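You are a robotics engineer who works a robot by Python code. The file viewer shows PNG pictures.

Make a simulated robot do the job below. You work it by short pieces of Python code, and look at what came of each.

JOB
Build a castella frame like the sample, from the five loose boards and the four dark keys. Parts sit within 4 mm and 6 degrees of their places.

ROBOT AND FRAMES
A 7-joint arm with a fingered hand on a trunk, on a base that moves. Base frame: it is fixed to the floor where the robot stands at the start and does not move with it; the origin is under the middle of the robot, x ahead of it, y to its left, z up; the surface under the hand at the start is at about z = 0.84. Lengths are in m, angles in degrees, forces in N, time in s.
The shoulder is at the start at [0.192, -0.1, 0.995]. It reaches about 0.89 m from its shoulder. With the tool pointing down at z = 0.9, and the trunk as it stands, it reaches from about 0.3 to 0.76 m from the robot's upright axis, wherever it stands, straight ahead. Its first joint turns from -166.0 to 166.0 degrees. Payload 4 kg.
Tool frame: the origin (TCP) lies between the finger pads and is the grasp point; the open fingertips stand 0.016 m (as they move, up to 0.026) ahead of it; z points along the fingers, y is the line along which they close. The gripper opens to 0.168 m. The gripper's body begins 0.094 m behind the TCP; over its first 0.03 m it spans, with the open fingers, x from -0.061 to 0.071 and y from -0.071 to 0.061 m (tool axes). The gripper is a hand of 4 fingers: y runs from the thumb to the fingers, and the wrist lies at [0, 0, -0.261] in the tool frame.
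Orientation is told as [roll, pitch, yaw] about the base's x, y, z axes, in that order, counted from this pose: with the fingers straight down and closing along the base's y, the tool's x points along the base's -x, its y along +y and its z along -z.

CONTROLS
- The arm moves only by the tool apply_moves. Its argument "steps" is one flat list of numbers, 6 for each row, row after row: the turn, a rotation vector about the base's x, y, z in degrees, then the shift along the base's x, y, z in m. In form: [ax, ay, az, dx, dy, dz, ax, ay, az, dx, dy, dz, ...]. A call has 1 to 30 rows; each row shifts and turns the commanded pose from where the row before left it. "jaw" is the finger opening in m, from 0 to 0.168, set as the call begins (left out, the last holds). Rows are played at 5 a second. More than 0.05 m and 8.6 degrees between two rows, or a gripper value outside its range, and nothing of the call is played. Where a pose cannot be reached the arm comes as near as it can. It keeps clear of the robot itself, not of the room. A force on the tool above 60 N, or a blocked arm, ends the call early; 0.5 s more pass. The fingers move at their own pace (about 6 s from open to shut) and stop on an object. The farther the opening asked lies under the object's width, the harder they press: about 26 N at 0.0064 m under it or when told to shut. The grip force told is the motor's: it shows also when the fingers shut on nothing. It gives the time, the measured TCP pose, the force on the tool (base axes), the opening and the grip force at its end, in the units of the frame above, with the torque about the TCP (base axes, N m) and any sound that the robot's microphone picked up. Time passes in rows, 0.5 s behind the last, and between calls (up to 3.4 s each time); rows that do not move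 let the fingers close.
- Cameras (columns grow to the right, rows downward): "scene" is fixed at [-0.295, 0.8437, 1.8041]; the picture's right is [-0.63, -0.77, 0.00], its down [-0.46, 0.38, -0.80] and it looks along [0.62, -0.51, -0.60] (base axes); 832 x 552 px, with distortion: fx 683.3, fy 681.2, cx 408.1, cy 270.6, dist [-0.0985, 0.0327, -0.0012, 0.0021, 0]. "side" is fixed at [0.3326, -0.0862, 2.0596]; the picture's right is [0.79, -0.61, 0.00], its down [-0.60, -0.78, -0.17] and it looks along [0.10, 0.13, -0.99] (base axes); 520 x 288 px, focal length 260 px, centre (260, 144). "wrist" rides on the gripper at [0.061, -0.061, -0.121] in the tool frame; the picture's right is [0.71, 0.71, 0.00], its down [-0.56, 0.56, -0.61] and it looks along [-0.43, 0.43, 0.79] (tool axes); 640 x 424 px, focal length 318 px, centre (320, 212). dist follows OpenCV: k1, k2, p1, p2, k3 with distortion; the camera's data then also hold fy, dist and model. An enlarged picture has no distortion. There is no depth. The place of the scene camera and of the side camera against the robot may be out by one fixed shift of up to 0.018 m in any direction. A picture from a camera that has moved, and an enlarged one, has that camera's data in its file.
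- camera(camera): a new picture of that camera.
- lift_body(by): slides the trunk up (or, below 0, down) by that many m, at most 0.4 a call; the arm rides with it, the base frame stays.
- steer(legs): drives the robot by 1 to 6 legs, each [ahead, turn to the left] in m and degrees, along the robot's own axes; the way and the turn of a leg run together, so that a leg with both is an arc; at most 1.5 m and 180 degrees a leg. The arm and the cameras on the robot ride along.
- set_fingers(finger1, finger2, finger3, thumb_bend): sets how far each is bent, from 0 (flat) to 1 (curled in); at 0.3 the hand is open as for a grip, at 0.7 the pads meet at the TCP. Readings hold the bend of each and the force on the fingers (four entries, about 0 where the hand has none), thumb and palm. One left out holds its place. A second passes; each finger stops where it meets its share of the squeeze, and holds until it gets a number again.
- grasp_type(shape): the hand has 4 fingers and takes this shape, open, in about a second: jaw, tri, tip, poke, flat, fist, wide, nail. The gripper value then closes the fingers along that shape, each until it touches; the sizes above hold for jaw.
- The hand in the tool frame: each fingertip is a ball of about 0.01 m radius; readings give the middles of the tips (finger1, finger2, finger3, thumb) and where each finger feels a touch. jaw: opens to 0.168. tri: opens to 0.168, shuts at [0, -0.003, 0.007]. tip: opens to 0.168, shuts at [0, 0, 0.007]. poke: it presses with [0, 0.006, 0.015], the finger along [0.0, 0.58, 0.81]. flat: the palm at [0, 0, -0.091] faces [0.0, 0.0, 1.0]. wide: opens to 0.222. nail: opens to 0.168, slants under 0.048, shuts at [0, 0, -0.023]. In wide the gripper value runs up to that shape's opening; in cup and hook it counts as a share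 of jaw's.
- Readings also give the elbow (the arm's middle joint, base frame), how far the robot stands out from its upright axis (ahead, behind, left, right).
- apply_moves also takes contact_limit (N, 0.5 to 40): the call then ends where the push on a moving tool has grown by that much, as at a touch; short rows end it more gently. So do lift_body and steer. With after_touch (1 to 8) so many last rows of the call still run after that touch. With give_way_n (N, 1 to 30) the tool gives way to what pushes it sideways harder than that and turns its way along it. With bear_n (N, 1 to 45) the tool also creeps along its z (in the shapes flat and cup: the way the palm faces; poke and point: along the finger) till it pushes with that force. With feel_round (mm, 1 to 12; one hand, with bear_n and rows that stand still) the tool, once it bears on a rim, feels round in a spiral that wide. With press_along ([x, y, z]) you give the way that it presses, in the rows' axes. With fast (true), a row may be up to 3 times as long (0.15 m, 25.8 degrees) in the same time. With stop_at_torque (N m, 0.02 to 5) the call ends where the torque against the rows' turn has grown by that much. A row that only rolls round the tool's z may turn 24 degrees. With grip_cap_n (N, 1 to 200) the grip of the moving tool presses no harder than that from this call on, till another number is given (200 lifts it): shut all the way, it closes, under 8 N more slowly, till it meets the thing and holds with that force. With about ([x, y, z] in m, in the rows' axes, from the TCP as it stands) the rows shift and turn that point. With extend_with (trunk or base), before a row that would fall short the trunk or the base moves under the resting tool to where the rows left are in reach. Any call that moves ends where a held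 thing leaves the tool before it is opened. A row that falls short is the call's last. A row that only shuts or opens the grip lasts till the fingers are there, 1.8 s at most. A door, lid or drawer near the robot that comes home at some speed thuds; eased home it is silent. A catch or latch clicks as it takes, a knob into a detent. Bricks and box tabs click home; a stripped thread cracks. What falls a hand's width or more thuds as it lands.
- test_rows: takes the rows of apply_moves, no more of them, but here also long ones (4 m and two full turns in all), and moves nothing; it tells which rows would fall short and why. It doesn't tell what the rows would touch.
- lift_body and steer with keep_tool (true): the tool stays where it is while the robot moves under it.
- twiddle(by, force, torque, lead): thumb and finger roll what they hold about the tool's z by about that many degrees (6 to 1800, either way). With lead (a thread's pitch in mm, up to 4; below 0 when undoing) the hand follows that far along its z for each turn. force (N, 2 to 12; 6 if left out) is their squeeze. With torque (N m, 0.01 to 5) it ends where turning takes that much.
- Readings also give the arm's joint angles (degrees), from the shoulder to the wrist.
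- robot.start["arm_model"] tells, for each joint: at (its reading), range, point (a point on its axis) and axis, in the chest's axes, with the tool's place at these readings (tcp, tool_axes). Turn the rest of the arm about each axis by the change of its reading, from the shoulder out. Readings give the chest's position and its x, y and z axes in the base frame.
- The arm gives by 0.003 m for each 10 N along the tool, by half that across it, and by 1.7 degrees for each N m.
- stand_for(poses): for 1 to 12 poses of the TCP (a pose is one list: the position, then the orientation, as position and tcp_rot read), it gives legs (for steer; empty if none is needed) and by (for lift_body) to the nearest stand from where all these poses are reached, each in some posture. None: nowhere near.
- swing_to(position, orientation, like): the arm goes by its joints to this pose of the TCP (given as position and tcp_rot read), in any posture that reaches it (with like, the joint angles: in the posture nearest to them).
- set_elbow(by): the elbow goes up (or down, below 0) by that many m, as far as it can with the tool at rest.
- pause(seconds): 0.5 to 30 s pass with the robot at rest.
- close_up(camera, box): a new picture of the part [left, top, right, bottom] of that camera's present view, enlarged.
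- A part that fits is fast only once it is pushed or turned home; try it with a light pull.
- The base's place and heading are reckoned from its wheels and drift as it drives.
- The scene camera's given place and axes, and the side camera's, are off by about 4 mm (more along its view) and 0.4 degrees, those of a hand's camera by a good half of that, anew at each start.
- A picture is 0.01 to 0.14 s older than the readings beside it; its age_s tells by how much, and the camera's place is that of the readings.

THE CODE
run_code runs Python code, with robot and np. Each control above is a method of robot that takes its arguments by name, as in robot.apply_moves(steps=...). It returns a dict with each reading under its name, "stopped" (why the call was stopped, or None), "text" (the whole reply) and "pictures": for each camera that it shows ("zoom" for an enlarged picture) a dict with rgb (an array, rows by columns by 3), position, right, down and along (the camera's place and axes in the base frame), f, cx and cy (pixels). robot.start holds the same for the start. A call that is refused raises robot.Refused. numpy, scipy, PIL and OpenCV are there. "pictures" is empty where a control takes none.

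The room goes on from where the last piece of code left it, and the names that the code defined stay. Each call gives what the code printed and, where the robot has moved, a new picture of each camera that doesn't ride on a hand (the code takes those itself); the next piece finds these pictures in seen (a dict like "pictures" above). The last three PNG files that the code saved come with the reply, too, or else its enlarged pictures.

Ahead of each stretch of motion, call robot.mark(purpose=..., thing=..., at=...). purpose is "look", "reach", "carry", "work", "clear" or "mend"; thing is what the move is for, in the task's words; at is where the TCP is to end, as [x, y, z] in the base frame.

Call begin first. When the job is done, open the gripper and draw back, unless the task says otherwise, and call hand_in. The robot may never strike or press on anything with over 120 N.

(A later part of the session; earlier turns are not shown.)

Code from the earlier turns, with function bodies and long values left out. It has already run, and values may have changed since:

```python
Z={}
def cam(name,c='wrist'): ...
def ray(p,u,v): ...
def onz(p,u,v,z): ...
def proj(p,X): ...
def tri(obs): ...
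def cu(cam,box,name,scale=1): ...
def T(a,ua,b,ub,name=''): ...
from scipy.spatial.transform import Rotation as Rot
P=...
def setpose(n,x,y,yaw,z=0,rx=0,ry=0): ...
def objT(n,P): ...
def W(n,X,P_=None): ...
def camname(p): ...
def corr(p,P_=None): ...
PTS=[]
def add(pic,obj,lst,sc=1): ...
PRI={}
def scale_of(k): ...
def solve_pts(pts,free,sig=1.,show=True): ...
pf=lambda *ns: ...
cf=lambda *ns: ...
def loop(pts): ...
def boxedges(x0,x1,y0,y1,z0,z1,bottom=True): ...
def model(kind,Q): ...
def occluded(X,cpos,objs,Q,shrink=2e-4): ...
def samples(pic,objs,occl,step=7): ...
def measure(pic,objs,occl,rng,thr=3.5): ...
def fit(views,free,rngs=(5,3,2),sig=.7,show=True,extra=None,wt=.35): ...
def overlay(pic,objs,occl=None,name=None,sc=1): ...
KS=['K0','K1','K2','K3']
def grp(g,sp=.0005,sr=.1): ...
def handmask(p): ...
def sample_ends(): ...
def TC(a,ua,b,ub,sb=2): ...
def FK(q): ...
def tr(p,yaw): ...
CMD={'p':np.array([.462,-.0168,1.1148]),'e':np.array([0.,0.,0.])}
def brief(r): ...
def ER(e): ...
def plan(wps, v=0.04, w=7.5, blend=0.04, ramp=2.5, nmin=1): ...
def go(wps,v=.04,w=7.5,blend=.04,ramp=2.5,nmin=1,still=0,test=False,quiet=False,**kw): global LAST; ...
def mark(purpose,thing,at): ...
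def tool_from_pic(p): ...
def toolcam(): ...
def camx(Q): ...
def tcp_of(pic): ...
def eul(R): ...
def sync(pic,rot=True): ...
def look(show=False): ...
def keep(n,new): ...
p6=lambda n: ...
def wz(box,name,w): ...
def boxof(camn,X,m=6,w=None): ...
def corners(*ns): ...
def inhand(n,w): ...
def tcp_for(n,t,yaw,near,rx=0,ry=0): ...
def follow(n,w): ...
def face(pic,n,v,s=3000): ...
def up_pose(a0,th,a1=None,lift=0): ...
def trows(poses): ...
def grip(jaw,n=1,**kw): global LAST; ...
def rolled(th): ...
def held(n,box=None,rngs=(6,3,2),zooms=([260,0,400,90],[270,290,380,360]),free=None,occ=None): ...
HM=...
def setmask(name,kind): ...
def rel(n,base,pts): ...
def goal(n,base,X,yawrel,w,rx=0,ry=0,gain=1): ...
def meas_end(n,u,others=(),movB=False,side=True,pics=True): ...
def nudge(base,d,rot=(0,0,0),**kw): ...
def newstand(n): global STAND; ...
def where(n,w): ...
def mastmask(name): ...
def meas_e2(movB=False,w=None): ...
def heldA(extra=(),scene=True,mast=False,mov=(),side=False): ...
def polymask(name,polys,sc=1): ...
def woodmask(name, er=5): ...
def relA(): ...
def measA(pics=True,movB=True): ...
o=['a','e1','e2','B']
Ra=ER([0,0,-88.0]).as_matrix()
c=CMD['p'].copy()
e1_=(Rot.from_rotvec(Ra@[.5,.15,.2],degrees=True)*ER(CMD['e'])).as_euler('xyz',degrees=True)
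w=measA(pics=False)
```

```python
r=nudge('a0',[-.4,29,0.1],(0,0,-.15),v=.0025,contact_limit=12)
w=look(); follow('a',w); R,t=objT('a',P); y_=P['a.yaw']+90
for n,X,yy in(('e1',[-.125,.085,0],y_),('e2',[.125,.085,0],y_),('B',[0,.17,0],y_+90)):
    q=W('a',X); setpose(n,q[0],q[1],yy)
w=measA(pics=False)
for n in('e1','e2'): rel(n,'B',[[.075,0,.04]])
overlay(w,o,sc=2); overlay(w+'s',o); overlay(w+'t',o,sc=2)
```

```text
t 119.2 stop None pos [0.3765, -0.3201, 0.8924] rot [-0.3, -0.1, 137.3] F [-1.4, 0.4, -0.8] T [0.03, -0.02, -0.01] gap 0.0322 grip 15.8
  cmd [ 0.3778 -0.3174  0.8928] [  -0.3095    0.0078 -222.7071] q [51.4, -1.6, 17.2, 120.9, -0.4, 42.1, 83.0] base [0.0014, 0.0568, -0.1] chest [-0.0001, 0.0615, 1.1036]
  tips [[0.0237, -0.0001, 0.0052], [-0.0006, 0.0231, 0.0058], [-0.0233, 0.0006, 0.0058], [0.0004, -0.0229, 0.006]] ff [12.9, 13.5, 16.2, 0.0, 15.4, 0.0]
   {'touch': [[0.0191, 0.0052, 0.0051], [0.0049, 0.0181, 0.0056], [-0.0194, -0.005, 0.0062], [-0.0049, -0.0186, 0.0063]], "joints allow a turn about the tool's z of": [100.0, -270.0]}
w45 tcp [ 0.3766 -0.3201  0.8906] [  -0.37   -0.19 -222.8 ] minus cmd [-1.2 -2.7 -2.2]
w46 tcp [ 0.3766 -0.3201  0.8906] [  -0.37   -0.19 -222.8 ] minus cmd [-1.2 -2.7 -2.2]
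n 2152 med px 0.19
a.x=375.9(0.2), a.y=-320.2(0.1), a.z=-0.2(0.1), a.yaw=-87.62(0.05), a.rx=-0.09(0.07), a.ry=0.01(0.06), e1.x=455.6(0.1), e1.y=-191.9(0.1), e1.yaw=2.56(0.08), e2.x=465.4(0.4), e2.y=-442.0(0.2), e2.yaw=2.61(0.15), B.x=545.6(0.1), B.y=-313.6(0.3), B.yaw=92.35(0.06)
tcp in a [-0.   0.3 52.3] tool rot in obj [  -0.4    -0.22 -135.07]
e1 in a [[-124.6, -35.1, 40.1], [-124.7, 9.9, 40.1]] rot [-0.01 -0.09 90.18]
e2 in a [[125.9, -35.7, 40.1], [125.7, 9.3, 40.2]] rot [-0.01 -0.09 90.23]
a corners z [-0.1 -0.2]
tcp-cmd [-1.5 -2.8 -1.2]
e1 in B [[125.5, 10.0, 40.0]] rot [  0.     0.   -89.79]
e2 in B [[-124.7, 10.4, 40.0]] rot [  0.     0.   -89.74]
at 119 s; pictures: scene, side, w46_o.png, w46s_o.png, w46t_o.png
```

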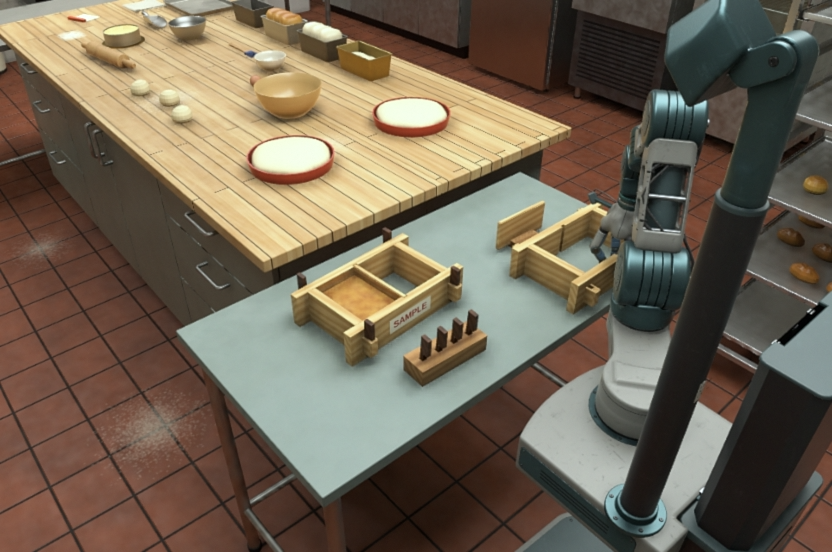

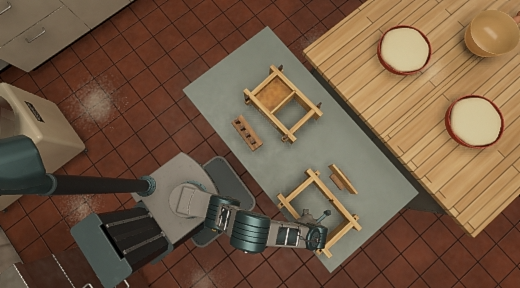

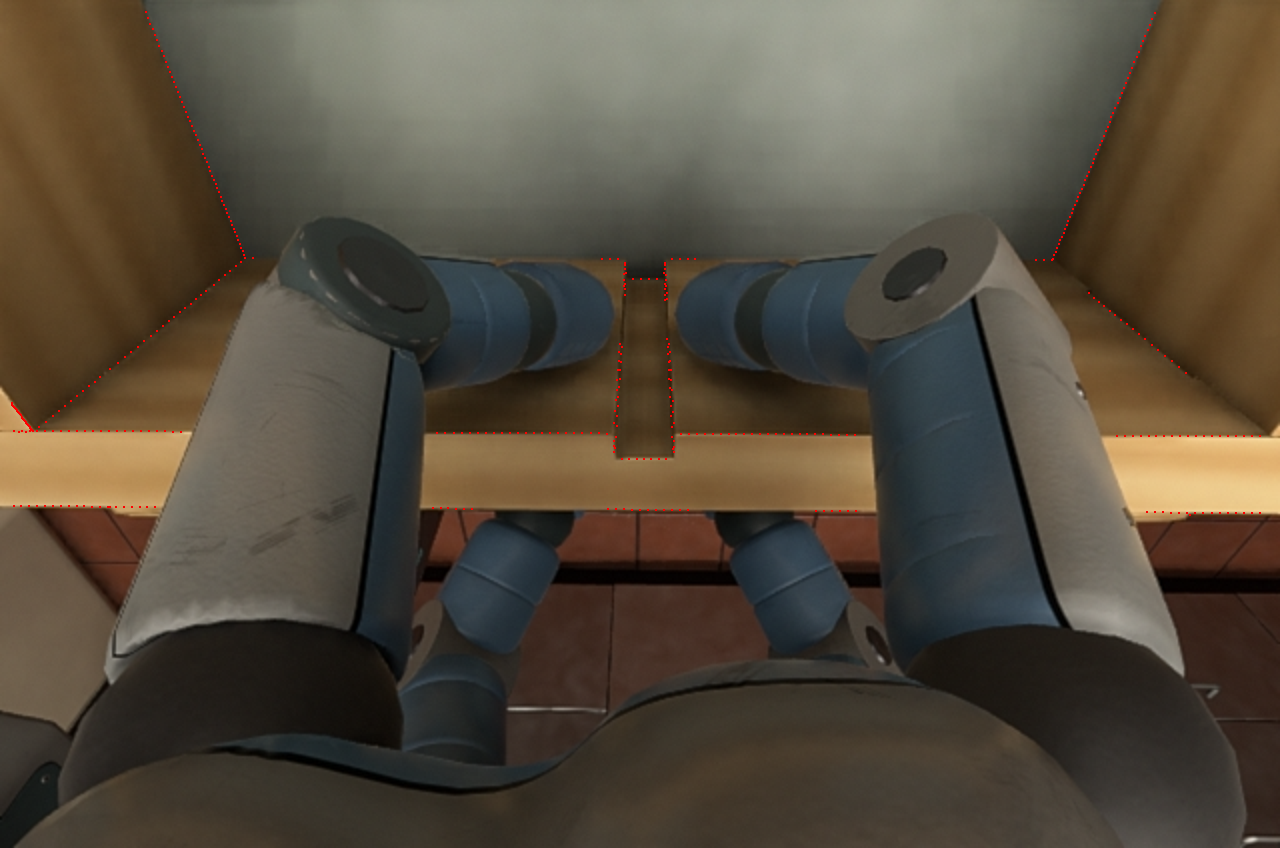

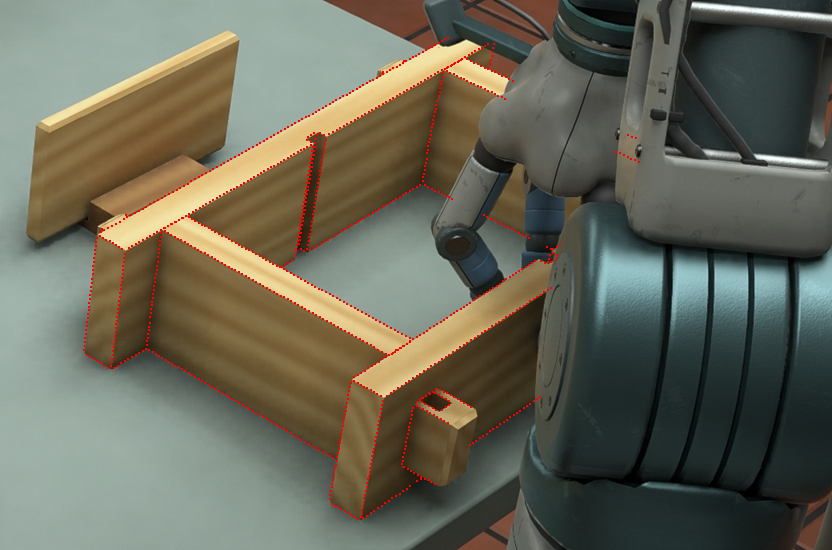

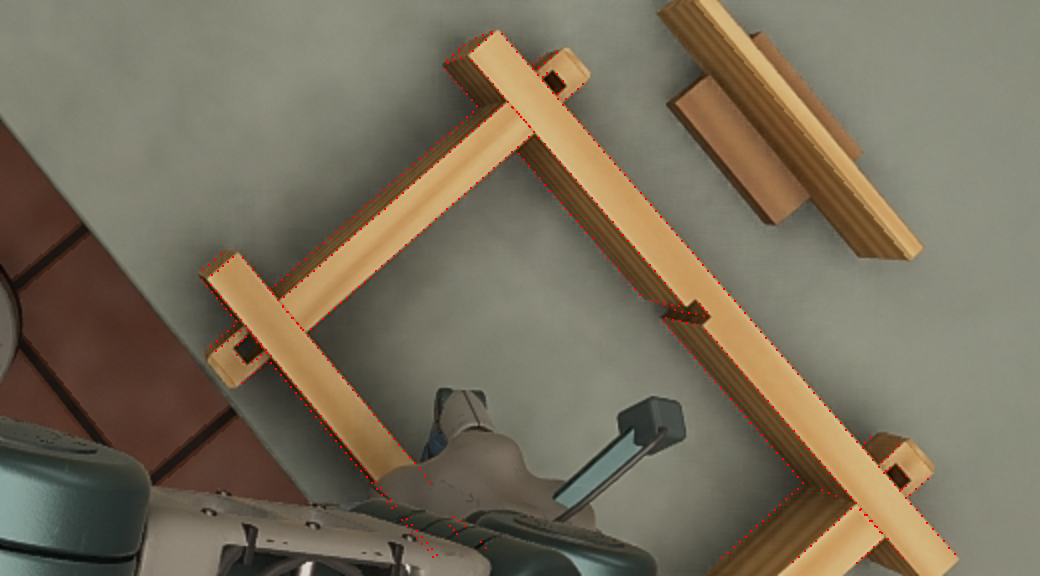

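```python
mark('clear','second side board',CMD['p']+[0,0,.1])
r=grip(.056,1)
gK=W('K3',[0,0,-.0035]); yawK=P['HO.yaw']-135
mark('reach','first key',gK)
c=CMD['p']; BI=np.array([.0012,.0022,.0012])
r=go([(c+[0,0,.115],[0,0,-222.7]),(gK+BI+[0,0,.075],yawK),(gK+BI+[0,0,.04],yawK)],v=.04,w=8.3,ramp=3,blend=[.04,.02])
w=look(); setmask(w,'open58'); overlay(w,['HO','SN']+KS,sc=2)
for a in('z','rx','ry'): P['a.'+a]=0
FR=['a','e1','e2','B']
cu('side',boxof('side',corners(*FR),4),w+'t',2); cu('scene',boxof('scene',corners(*FR)),w+'s'); woodmask(w+'s')
```

```text
t 120.3 stop None pos [0.3768, -0.3206, 0.8915] rot [-0.3, 0.0, 137.4] F [0.1, -0.4, 0.1] T [0.02, -0.01, -0.02] gap 0.059 grip 0.1
  cmd [ 0.3778 -0.3174  0.8928] [  -0.3095    0.0078 -222.7071] q [51.4, -1.6, 17.3, 121.0, -0.4, 41.9, 82.9] base [0.0014, 0.0568, -0.1] chest [0.0001, 0.0615, 1.1036]
  tips [[0.0383, 0.0001, 0.006], [0.0003, 0.0377, 0.0059], [-0.0382, 0.0002, 0.0054], [-0.0009, -0.0382, 0.0056]] ff [0.0, 0.0, 0.0, 0.0, 0.1, 0.1]
   {'mean force': [-0.55, 0.04, 0.91], "joints allow a turn about the tool's z of": [100.0, -270.0]}
t 126.2 stop None pos [0.4185, 0.0964, 0.9752] rot [0.0, -0.2, -45.8] F [0.8, 1.0, 0.1] T [0.0, 0.04, 0.0] gap 0.0582 grip 0.0
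  cmd [0.4218 0.0996 0.9768] [  0.       0.     -45.5921] q [27.9, -56.7, -11.4, 135.5, 0.3, 55.9, -16.0] base [0.0014, 0.0568, -0.1] chest [-0.0, 0.0616, 1.1037]
  tips [[0.038, 0.0001, 0.007], [0.0001, 0.0362, 0.0059], [-0.0382, 0.0002, 0.0054], [-0.0009, -0.0382, 0.0056]] ff [0.0, 0.1, 0.1, 0.0, 0.0, 0.0]
   {"joints allow a turn about the tool's z of": [220.0, -160.0]}
w47 tcp [0.4196 0.0958 0.9741] [  0.02  -0.08 -45.78] minus cmd [-2.2 -3.8 -2.7]
at 126 s; pictures: scene, side, w47_o.png, w47t.png, w47s.png
```

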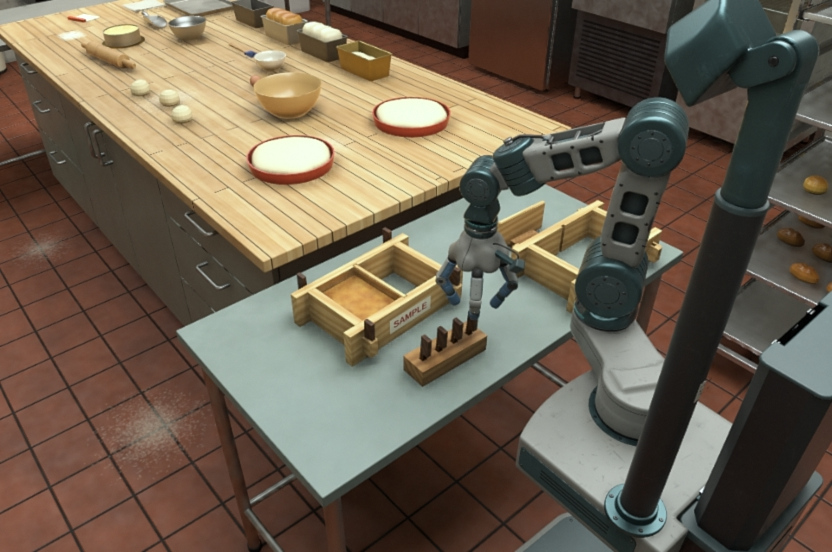

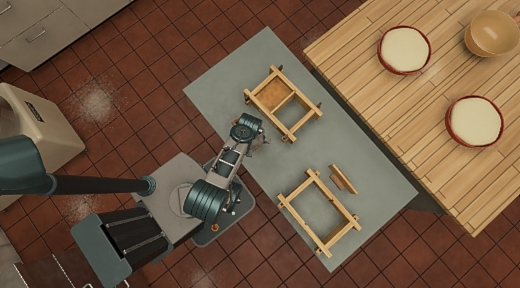

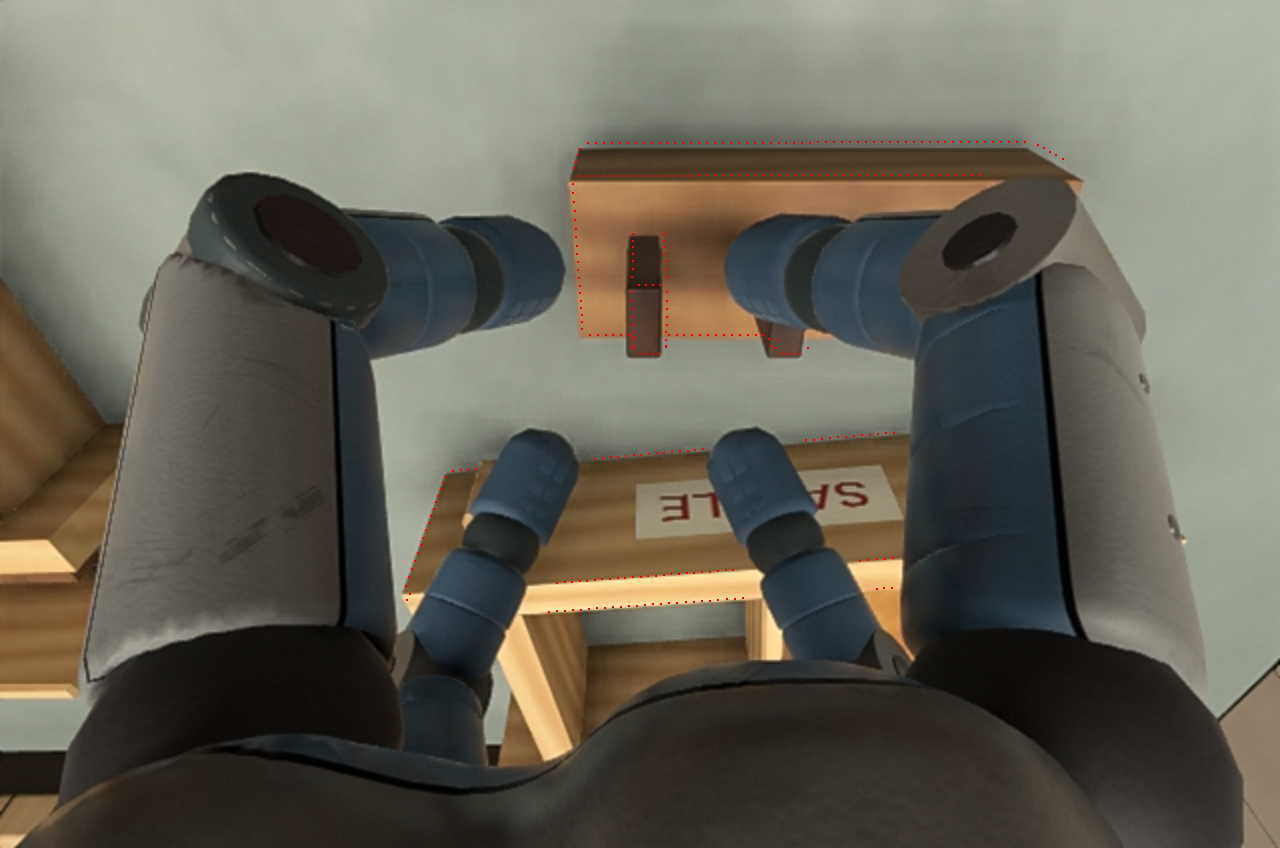

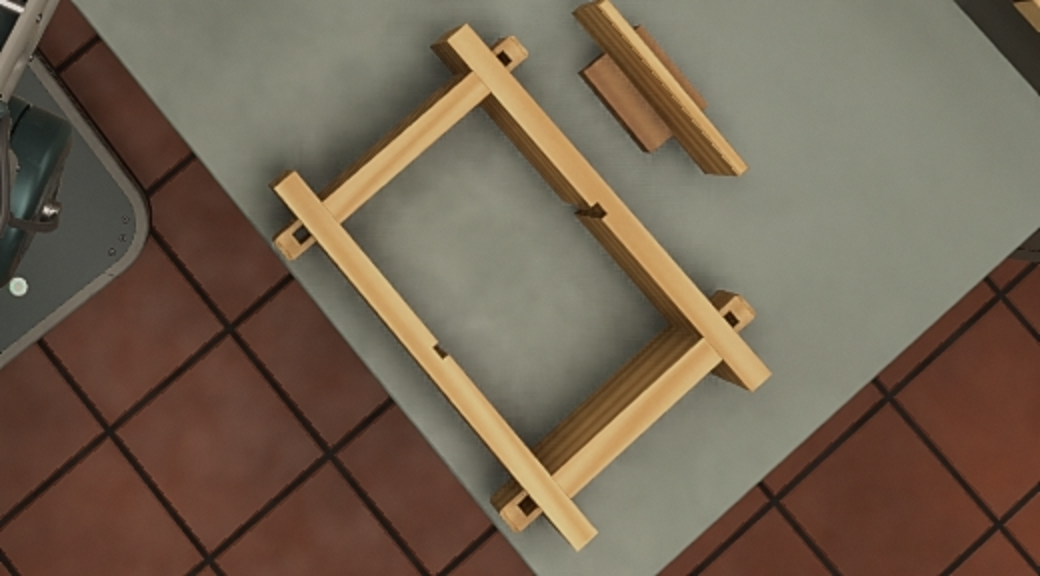

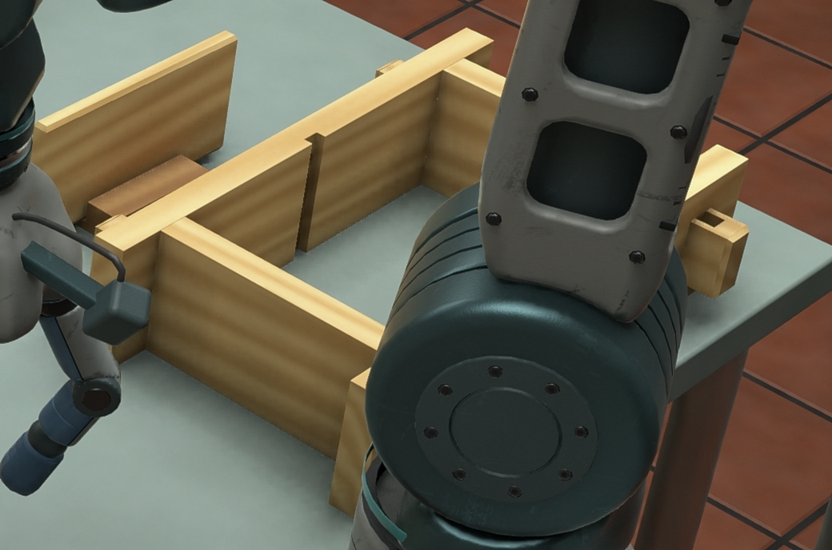

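```python
fit([(w+'t',FR,FR),(w+'s',FR,FR)],pf(*FR),rngs=(3,2))
def joints():
    for n in('e1','e2'):
        R,t=objT('B',P); a=(W(n,[.075,0,.04])-t)@R; R,t=objT('a',P); b=(W(n,[-.075,0,.04])-t)@R
        print(n,'gap at B %.1f u %.1f, gap at A %.1f u %.1f'%(a[1]*1000-10,a[0]*1000,b[1]*1000-10,b[0]*1000))
joints()
wz([260,60,450,190],w+'k',w); setmask(w+'k','open58'); oK=['HO','SN']+KS
grp('g47',.0015,.12)
fit([(w,oK,oK),(w+'k',oK,oK)],cf('g47'),rngs=(8,4,2),sig=1.2); d=where('K3',w)
r=go([(gK-d+[0,0,.012],yawK+.15),(gK-d,yawK+.15)],v=.014,ramp=2.5,jaw=.038,still=1)
w=look(); wz([240,105,400,245],w+'k',w); cu('scene',[440,280,510,350],w+'s')
overlay(w,oK,sc=2); overlay(w+'k',oK); overlay(w+'s',oK)
```

```text
n 735 med px 0.11
a.x=376.0(0.2), a.y=-320.4(0.4), a.yaw=-87.64(0.07), e1.x=455.5(0.6), e1.y=-192.1(0.2), e1.yaw=2.46(0.21), e2.x=465.3(0.5), e2.y=-442.0(0.3), e2.yaw=2.55(0.19), B.x=545.6(0.1), B.y=-313.6(0.3), B.yaw=92.32(0.07)
e1 gap at B 0.1 u 125.2, gap at A -0.3 u -124.9
e2 gap at B 0.4 u -124.8, gap at A -0.8 u 125.4
n 458 med px 0.13
g47.x=-1.7(0.3), g47.y=1.3(0.3), g47.z=1.1(0.3), g47.rx=0.01(0.09), g47.ry=0.05(0.08), g47.rz=0.10(0.07)
tcp in K3 [ 2.8  0.1 36. ] [ -0.01  -0.04 134.72] tcp-cmd [-4.  -2.3 -1.7]
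t 127.5 stop None pos [0.4233, 0.0954, 0.9358] rot [-0.1, -0.1, -45.8] F [0.4, -0.2, -0.3] T [0.02, 0.0, -0.03] gap 0.0386 grip 0.1
  cmd [0.4246 0.0997 0.9373] [  0.       0.     -45.4421] q [27.6, -55.5, -5.3, 138.8, 0.2, 46.5, -16.6] base [0.0014, 0.0568, -0.1] chest [0.0002, 0.0616, 1.1037]
  tips [[0.0285, 0.0001, 0.0075], [0.0, 0.0293, 0.0071], [-0.0291, 0.0002, 0.0072], [-0.0001, -0.0289, 0.0073]] ff [0.1, 0.1, 0.0, 0.1, 0.1, 0.0]
   {"joints allow a turn about the tool's z of": [200.0, -160.0]}
w48 tcp [0.4235 0.0953 0.9344] [ -0.05  -0.05 -45.74] minus cmd [-1.1 -4.5 -3. ]
at 128 s; pictures: scene, side, w48_o.png, w48k_o.png, w48s_o.png
```

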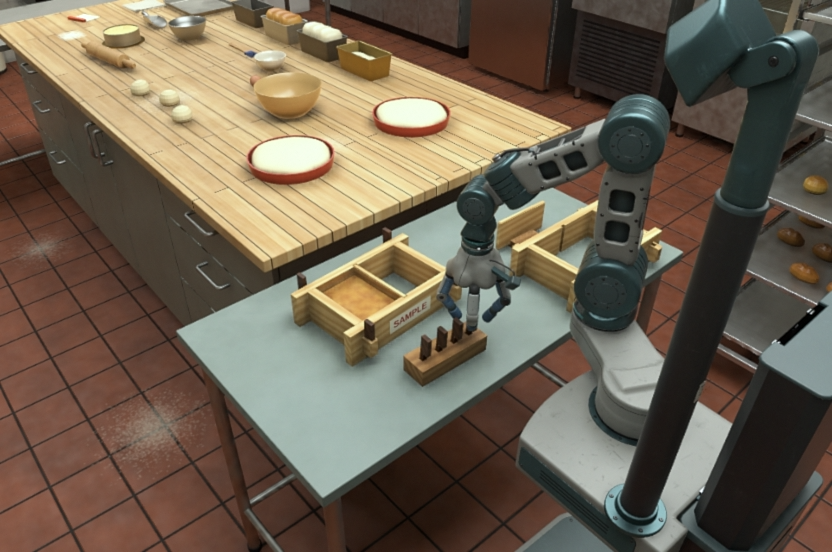

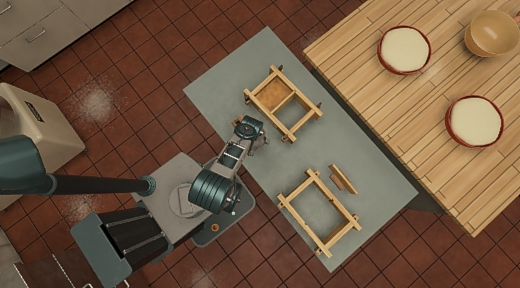

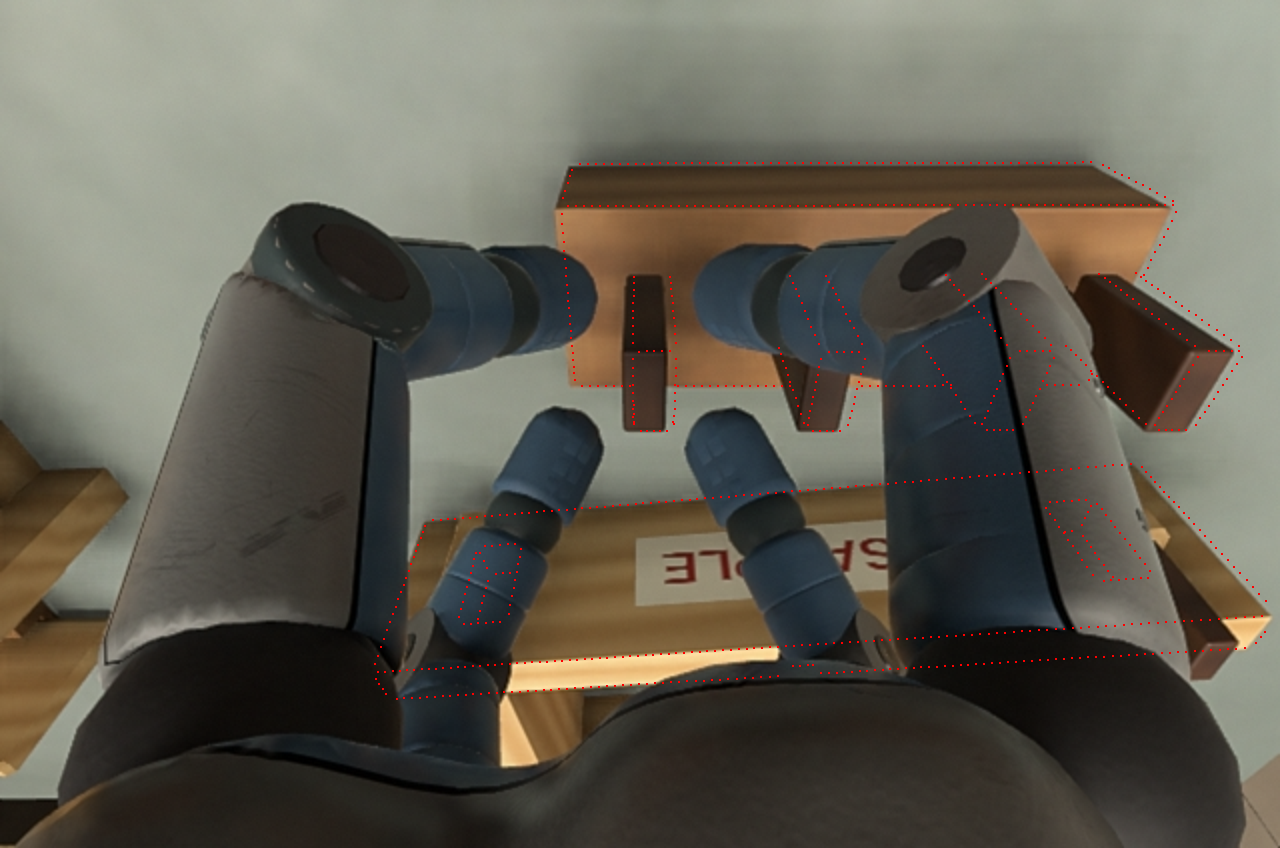

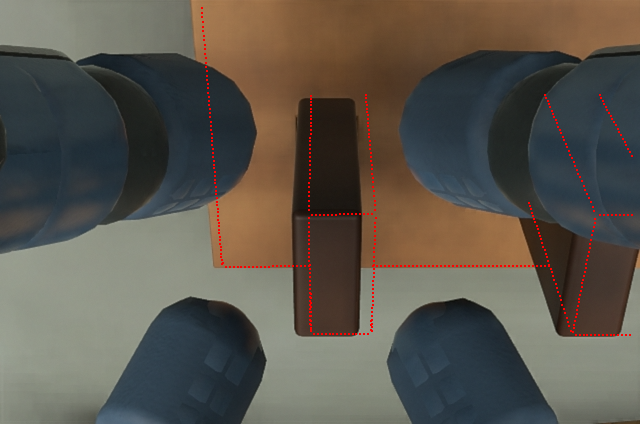

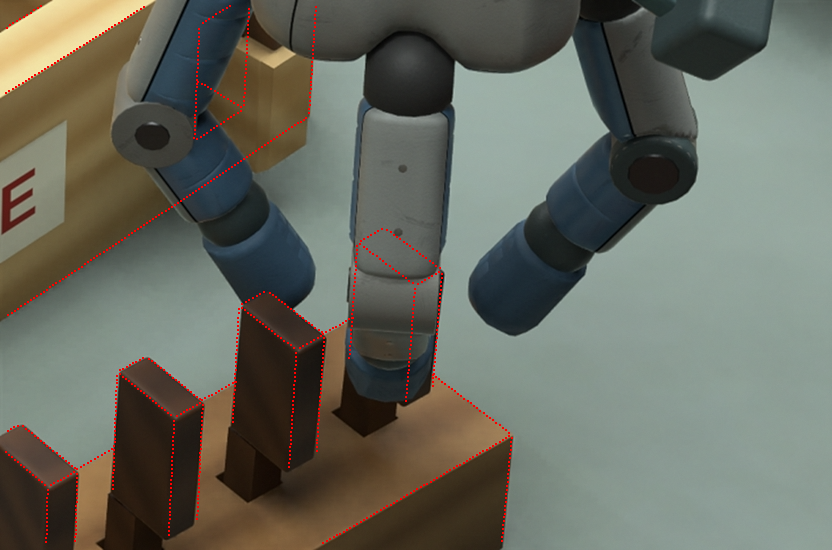

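```python
HM['open38']=[[(0,848),(48,848),(60,760),(98,660),(220,285),(255,235),(295,198),(350,208),(395,235),(560,242),(600,280),(598,325),(545,358),(412,385),(408,620),(440,590),(500,455),(540,404),(585,408),(608,450),(575,530),(515,660),(505,770),(560,755),(625,690),(775,655),(725,560),(682,450),(705,405),(750,405),(800,490),(865,610),(885,635),(880,385),(770,360),(715,345),(690,300),(715,250),(780,240),(895,235),(945,203),(1010,203),(1030,250),(1098,325),(1198,690),(1250,800),(1250,848)]]
P['S2.x']-=.0012;P['S2.y']+=.0010;P['S2.z']+=.0008
def loose(w): grp(Z[w]['grp'][0],.0015,.12); return cf(Z[w]['grp'][0])
for k in('','k'): setmask(w+k,'open38')
fit([(w,oK,oK),(w+'k',oK,oK)],loose(w),rngs=(8,4,2),sig=1.2); d=where('K3',w); overlay(w+'k',oK)
```

```text
n 363 med px 0.2
g48.x=0.6(0.3), g48.y=1.0(0.3), g48.z=-0.3(0.3), g48.rx=-0.01(0.09), g48.ry=0.01(0.08), g48.rz=0.05(0.08)
tcp in K3 [-2.3  0.1 -4.3] [ -0.06  -0.05 134.7 ] tcp-cmd [-1.7 -2.4 -2.5]
at 128 s; pictures: w48k_o.png
```

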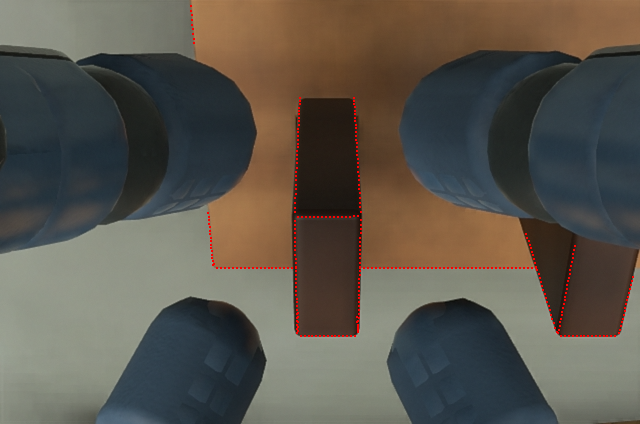

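```python
r=go([(CMD['p']+[-.002,0,.0005],CMD['e'])],v=.0015,ramp=0,jaw=.030,still=1)
w=look(); wz([240,105,400,245],w+'k',w)
for k in('','k'): setmask(w+k,'board2')
fit([(w,oK,oK),(w+'k',oK,oK)],loose(w),rngs=(8,4,2),sig=1.2); d=where('K3',w)
a,b=tcp_of(w); R,t=objT('K3',P)
if np.abs(((a-t)@R)[:2]).max()<.0009:
    r=grip(0,1,grip_cap_n=8)
    w=look(); wz([250,100,390,240],w+'k',w); cu('scene',[440,280,510,350],w+'s')
    overlay(w,oK,sc=2); overlay(w+'k',oK); overlay(w+'s',oK)
```

```text
t 128.6 stop None pos [0.4207, 0.0976, 0.9378] rot [0.0, -0.2, -45.8] F [-0.8, 0.4, 0.7] T [0.02, 0.02, 0.01] gap 0.0312 grip 0.1
  cmd [0.4226 0.0997 0.9378] [  0.       0.     -45.4421] q [27.4, -55.7, -5.8, 139.0, 0.3, 46.8, -16.2] base [0.0014, 0.0568, -0.1] chest [0.0001, 0.0616, 1.1037]
  tips [[0.0195, 0.0, 0.0046], [-0.0004, 0.0201, 0.0029], [-0.0201, -0.0003, 0.0052], [-0.0005, -0.0228, 0.0049]] ff [0.1, 0.1, 0.0, 0.1, 0.1, 0.0]
   {"joints allow a turn about the tool's z of": [200.0, -160.0]}
w49 tcp [0.422  0.0978 0.9359] [ -0.05  -0.07 -45.84] minus cmd [-0.6 -1.9 -2. ]
n 307 med px 0.27
g49.x=-0.7(0.3), g49.y=0.5(0.3), g49.z=0.1(0.3), g49.rx=-0.03(0.09), g49.ry=0.03(0.09), g49.rz=0.07(0.09)
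tcp in K3 [-0.6 -1.  -3.1] [ -0.09  -0.07 134.64] tcp-cmd [-1.4 -1.3 -1.9]
at 129 s; pictures: scene, side, w49k.png
```

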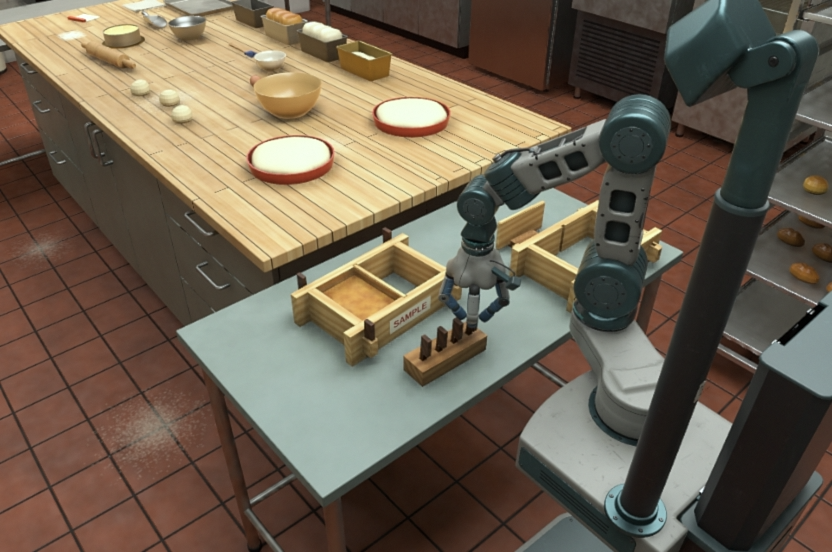

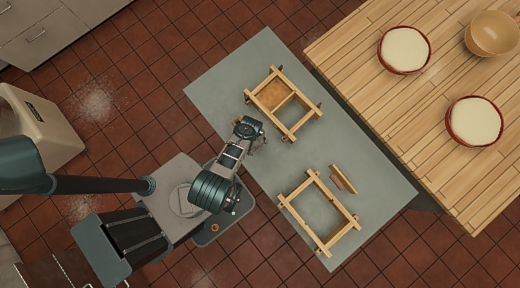

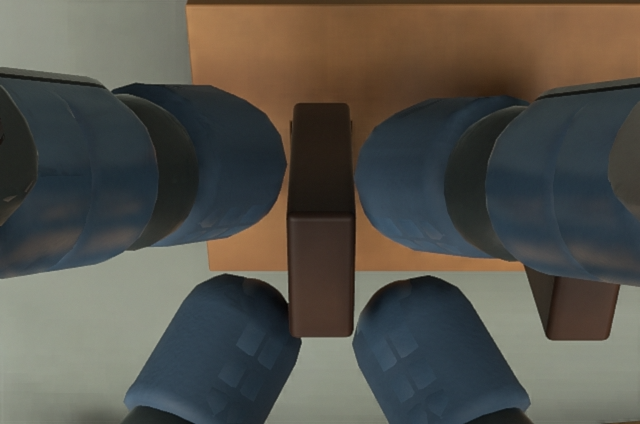

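```python
r=go([(CMD['p']+[-.0004,-.0007,-.0005],CMD['e'])],v=.0015,ramp=0,jaw=0,still=4,grip_cap_n=8)
w=look(); wz([250,100,390,240],w+'k',w); cu('scene',[440,280,510,350],w+'s')
overlay(w,oK,sc=2); overlay(w+'k',oK); overlay(w+'s',oK)
```

```text
t 130.6 stop None pos [0.4213, 0.0971, 0.9369] rot [0.0, -0.2, -45.8] F [0.2, -0.6, -0.7] T [-0.01, -0.01, -0.02] gap 0.0181 grip 7.9
  cmd [0.4222 0.099  0.9373] [  0.       0.     -45.4421] q [27.5, -55.8, -5.9, 139.2, 0.3, 46.7, -16.3] base [0.0014, 0.0568, -0.1] chest [0.0001, 0.0616, 1.1037]
  tips [[0.0172, 0.0003, 0.0052], [0.0, 0.0169, 0.0065], [-0.0161, 0.0, 0.0058], [-0.0003, -0.0175, 0.006]] ff [6.5, 7.5, 6.6, 0.0, 7.0, 0.1]
   {'mean force': [-0.04, 0.12, 0.18], 'touch': [[0.0116, -0.0051, 0.0059], [-0.0033, 0.0109, 0.0064], [-0.0104, 0.0049, 0.0059], [0.0046, -0.0121, 0.0055]], "joints allow a turn about the tool's z of": [200.0, -160.0]}
w50 tcp [0.4211 0.0981 0.9349] [ -0.14  -0.21 -45.69] minus cmd [-1.1 -0.9 -2.4]
at 131 s; pictures: scene, side, w50_o.png, w50k_o.png, w50s_o.png
```

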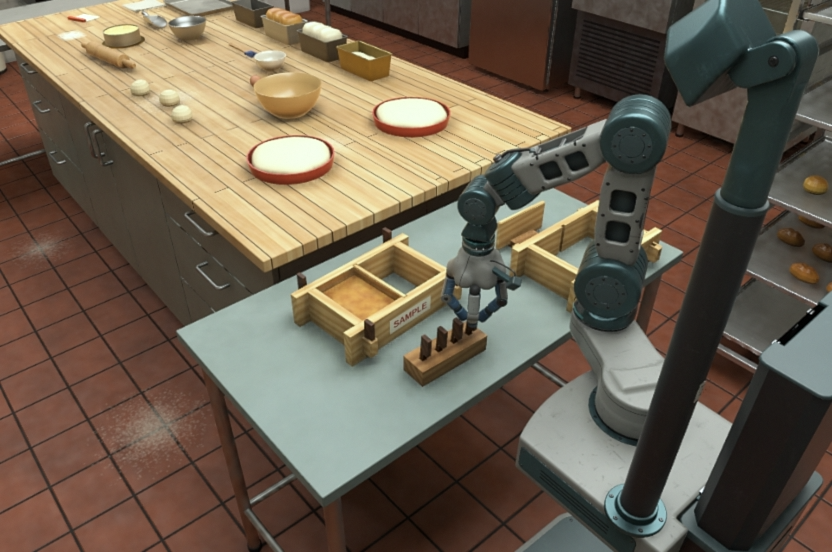

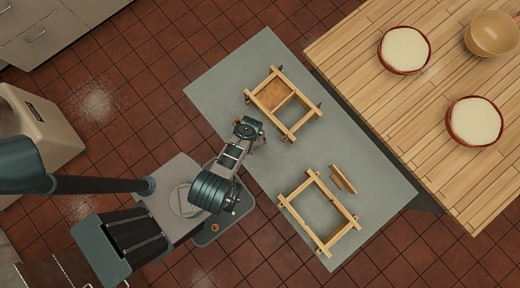

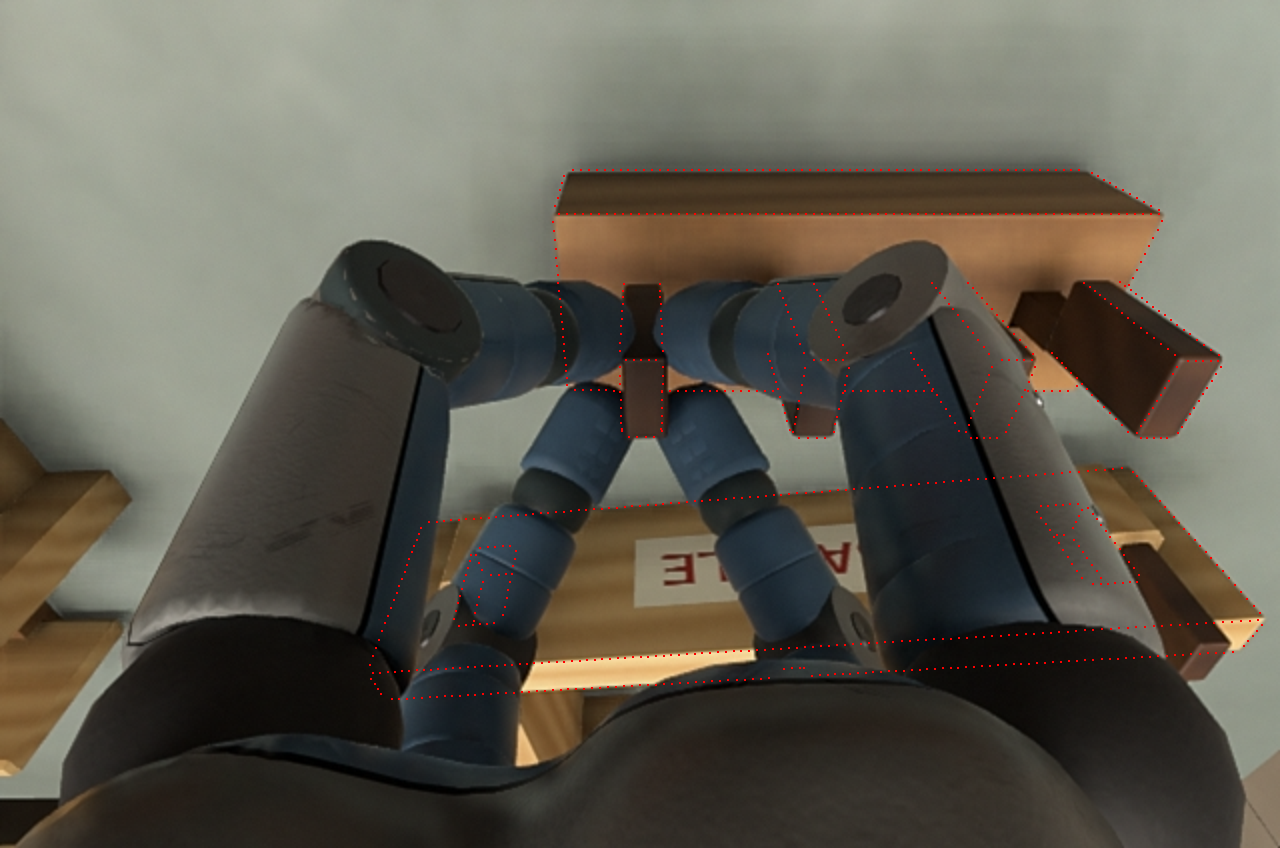

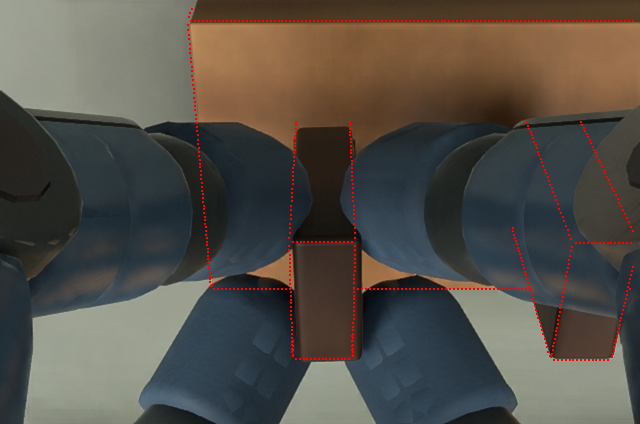

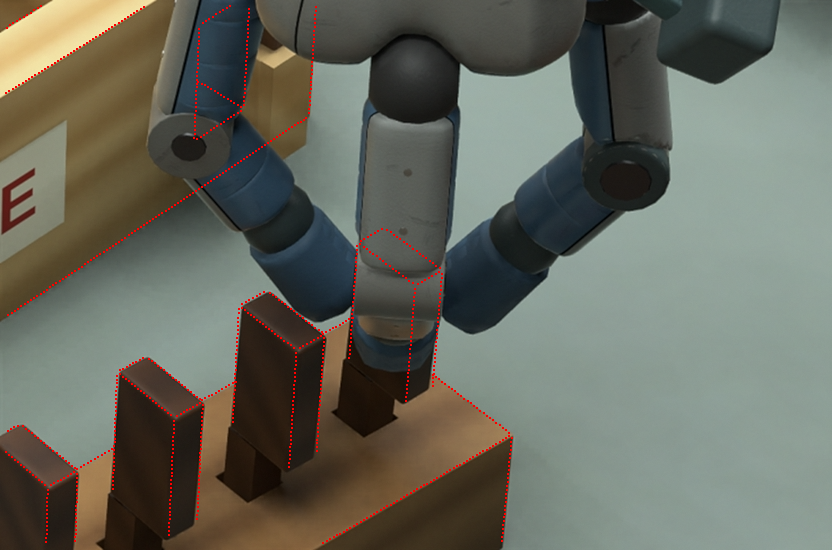

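```python
def hole(n,s): return W(n,[s*.106,0,.10-.0035])
mark('carry','first key',hole('e1',-1))
c=CMD['p']
r=go([(c+[0,0,.10],CMD['e'])],v=.016,ramp=5)
w=look(); wz([250,90,390,240],w+'k',w); cu('scene',boxof('scene',[CMD['p']+[0,0,-.1],CMD['p']],8),w+'s')
keep('K3','k'); P['k.z']+=.1; overlay(w+'s',['k'])
```

```text
t 133.3 stop None pos [0.42, 0.0966, 1.0377] rot [0.0, -0.2, -45.9] F [0.5, 0.3, 0.4] T [0.01, -0.02, 0.0] gap 0.0181 grip 7.9
  cmd [0.4222 0.099  1.0373] [  0.       0.     -45.4421] q [29.4, -58.5, -15.3, 126.0, 0.5, 69.3, -15.7] base [0.0014, 0.0568, -0.1] chest [0.0001, 0.0616, 1.104]
  tips [[0.0172, 0.0003, 0.0052], [0.0, 0.0169, 0.0065], [-0.0161, 0.0, 0.0058], [-0.0003, -0.0175, 0.006]] ff [6.5, 7.5, 6.5, 0.0, 7.1, 0.0]
   {'touch': [[0.0126, -0.0056, 0.0052], [-0.0031, 0.0108, 0.0059], [-0.0105, 0.0042, 0.0062], [0.0047, -0.0123, 0.0059]], "joints allow a turn about the tool's z of": [220.0, -160.0]}
w51 tcp [0.4205 0.0969 1.0378] [ -0.01  -0.18 -45.93] minus cmd [-1.7 -2.1  0.5]
at 133 s; pictures: scene, side, w51k.png, w51s.png, w51s_o.png
```

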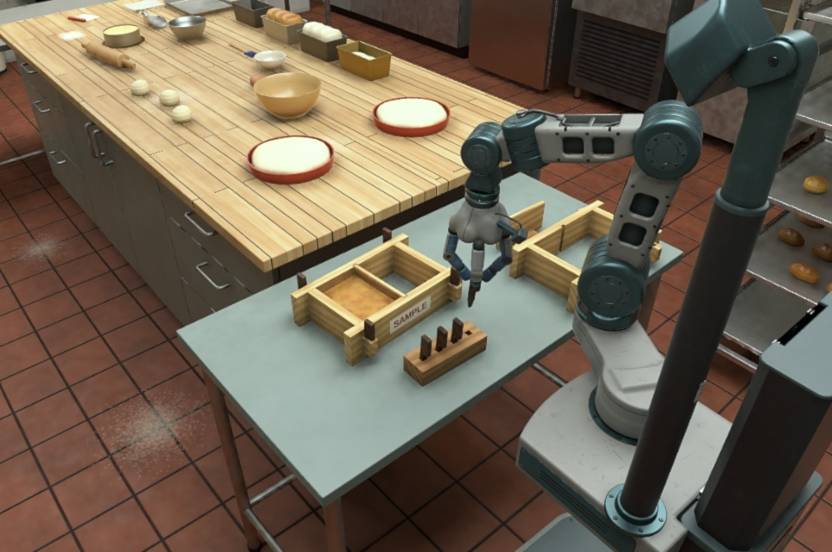

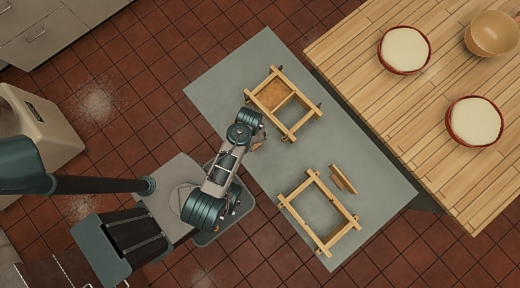

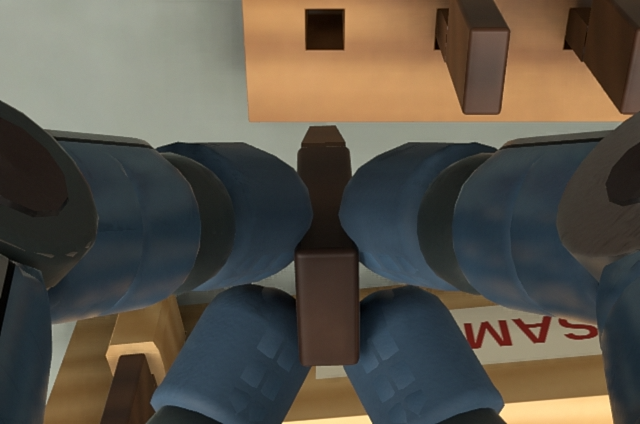

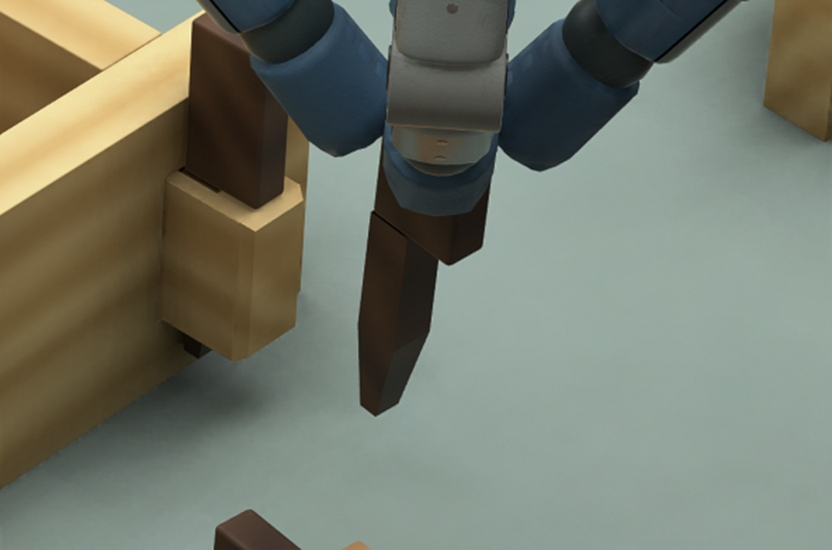

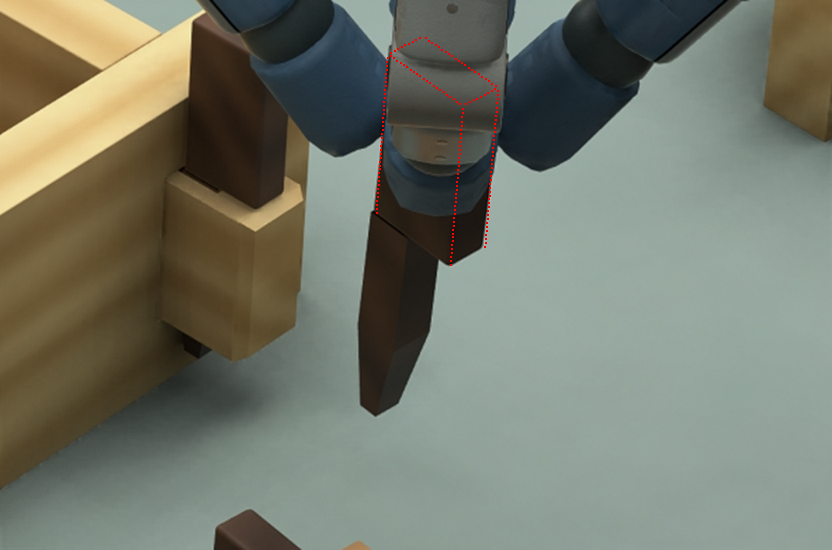

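```python
P.update(kl=.022,kw=.0098,ks=.0115,sw=.010,k1=.033,kd=.053,tw=.006,ts=.005,ko=0.)
_model=model
def model(kind,Q):
    if kind!='key': return _model(kind,Q)
    kl,kw,kh,ks,sw,k1,kd,tw,ts=[Q[k] for k in 'kl kw kh ks sw k1 kd tw ts'.split()]; u0=-kl/2+Q['ko']; rr=.0003
    E=boxedges(-kl/2+rr,kl/2-rr,-kw/2+rr*.6,kw/2-rr*.6,-kh,-rr)
    a=[(u0,-sw/2),(u0+ks,-sw/2),(u0+ks,sw/2),(u0,sw/2)]; b=[(u0+Q['ti'],-tw/2),(u0+Q['ti']+ts,-tw/2),(u0+Q['ti']+ts,tw/2),(u0+Q['ti'],tw/2)]
    E+=[((*p,-kh),(*p,-kh-k1)) for p in a]+[((*p,-kh-k1),(*q,-kh-kd)) for p,q in zip(a,b)]+loop([(*q,-kh-kd) for q in b])
    Bx=[(-kl/2+rr,kl/2-rr,-kw/2+rr,kw/2-rr,-kh,-rr),(u0,u0+ks,-sw/2,sw/2,-kh-k1,-kh),(u0+Q['ti'],u0+Q['ti']+ts,-tw/2,tw/2,-kh-kd,-kh),(u0+Q['ti']/2,u0+(ks+ts+Q['ti'])/2,-(tw+sw)/4,(tw+sw)/4,-kh-(k1+kd)/2,-kh)]
    return np.array(E,float),np.array(Bx,float)
P['ti']=.001
n0_=len(PTS)
add('w51s','k',[('-kl/2+ko,-sw/2,-kh',(372,211)),('-kl/2+ko,-sw/2,-kh-k1',(358,327)),('-kl/2+ko+ks,-sw/2,-kh-k1',(395,351)),('-kl/2+ko+ks,sw/2,-kh-k1',(430,331)),('-kl/2+ko+ti,-tw/2,-kh-kd',(360,405)),('-kl/2+ko+ti+ts,-tw/2,-kh-kd',(375,416)),('-kl/2+ko+ti+ts,tw/2,-kh-kd',(398,403)),('kl/2,-kw/2,-kh',(450,267)),('kl/2,kw/2,-kh',(484,247))])
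add('w51k','k',[('kl/2,kw/2,0',(295,251)),('kl/2,-kw/2,0',(358,251)),('-kl/2,kw/2,0',(299,367)),('-kl/2,-kw/2,0',(359,366)),('kl/2,kw/2,-kh',(298,147)),('kl/2,-kw/2,-kh',(349,146)),('-kl/2+ko+ks,sw/2,-kh-k1',(302,143)),('-kl/2+ko+ks,-sw/2,-kh-k1',(345,142)),('-kl/2+ko+ti+ts,tw/2,-kh-kd',(310,126)),('-kl/2+ko+ti+ts,-tw/2,-kh-kd',(336,126))])
PRI['ko']=(0,.0002);PRI['kl']=(.022,.0002)
solve_pts(PTS[n0_:],p6('k')+'kl kw ks sw k1 kd tw ts ti ko'.split()+cf('g51'))
inhand('k','w51'); overlay('w51s',['k']); overlay('w51k',['k'],sc=2)
```

```text
rms 0.677146779951293 max 2.45031762859486
{'k.x': 0.4206, 'k.y': 0.0973, 'k.z': 0.1996, 'k.yaw': 180.5786, 'k.rx': 0.6742, 'k.ry': 2.1728, 'kl': 0.0221, 'kw': 0.0098, 'ks': 0.0099, 'sw': 0.0098, 'k1': 0.0304, 'kd': 0.0523, 'tw': 0.0065, 'ts': 0.0044, 'ti': 0.0004, 'ko': 0.0001, 'g51.x': -0.0005, 'g51.y': 0.0001, 'g51.z': -0.001, 'g51.rx': 0.0249, 'g51.ry': 0.0592, 'g51.rz': 0.0241}
tcp in k [ 0.8  0.1 -2.2] tool rot in obj [ -1.15   1.86 133.52]
at 133 s; pictures: w51s_o.png, w51k_o.png
```

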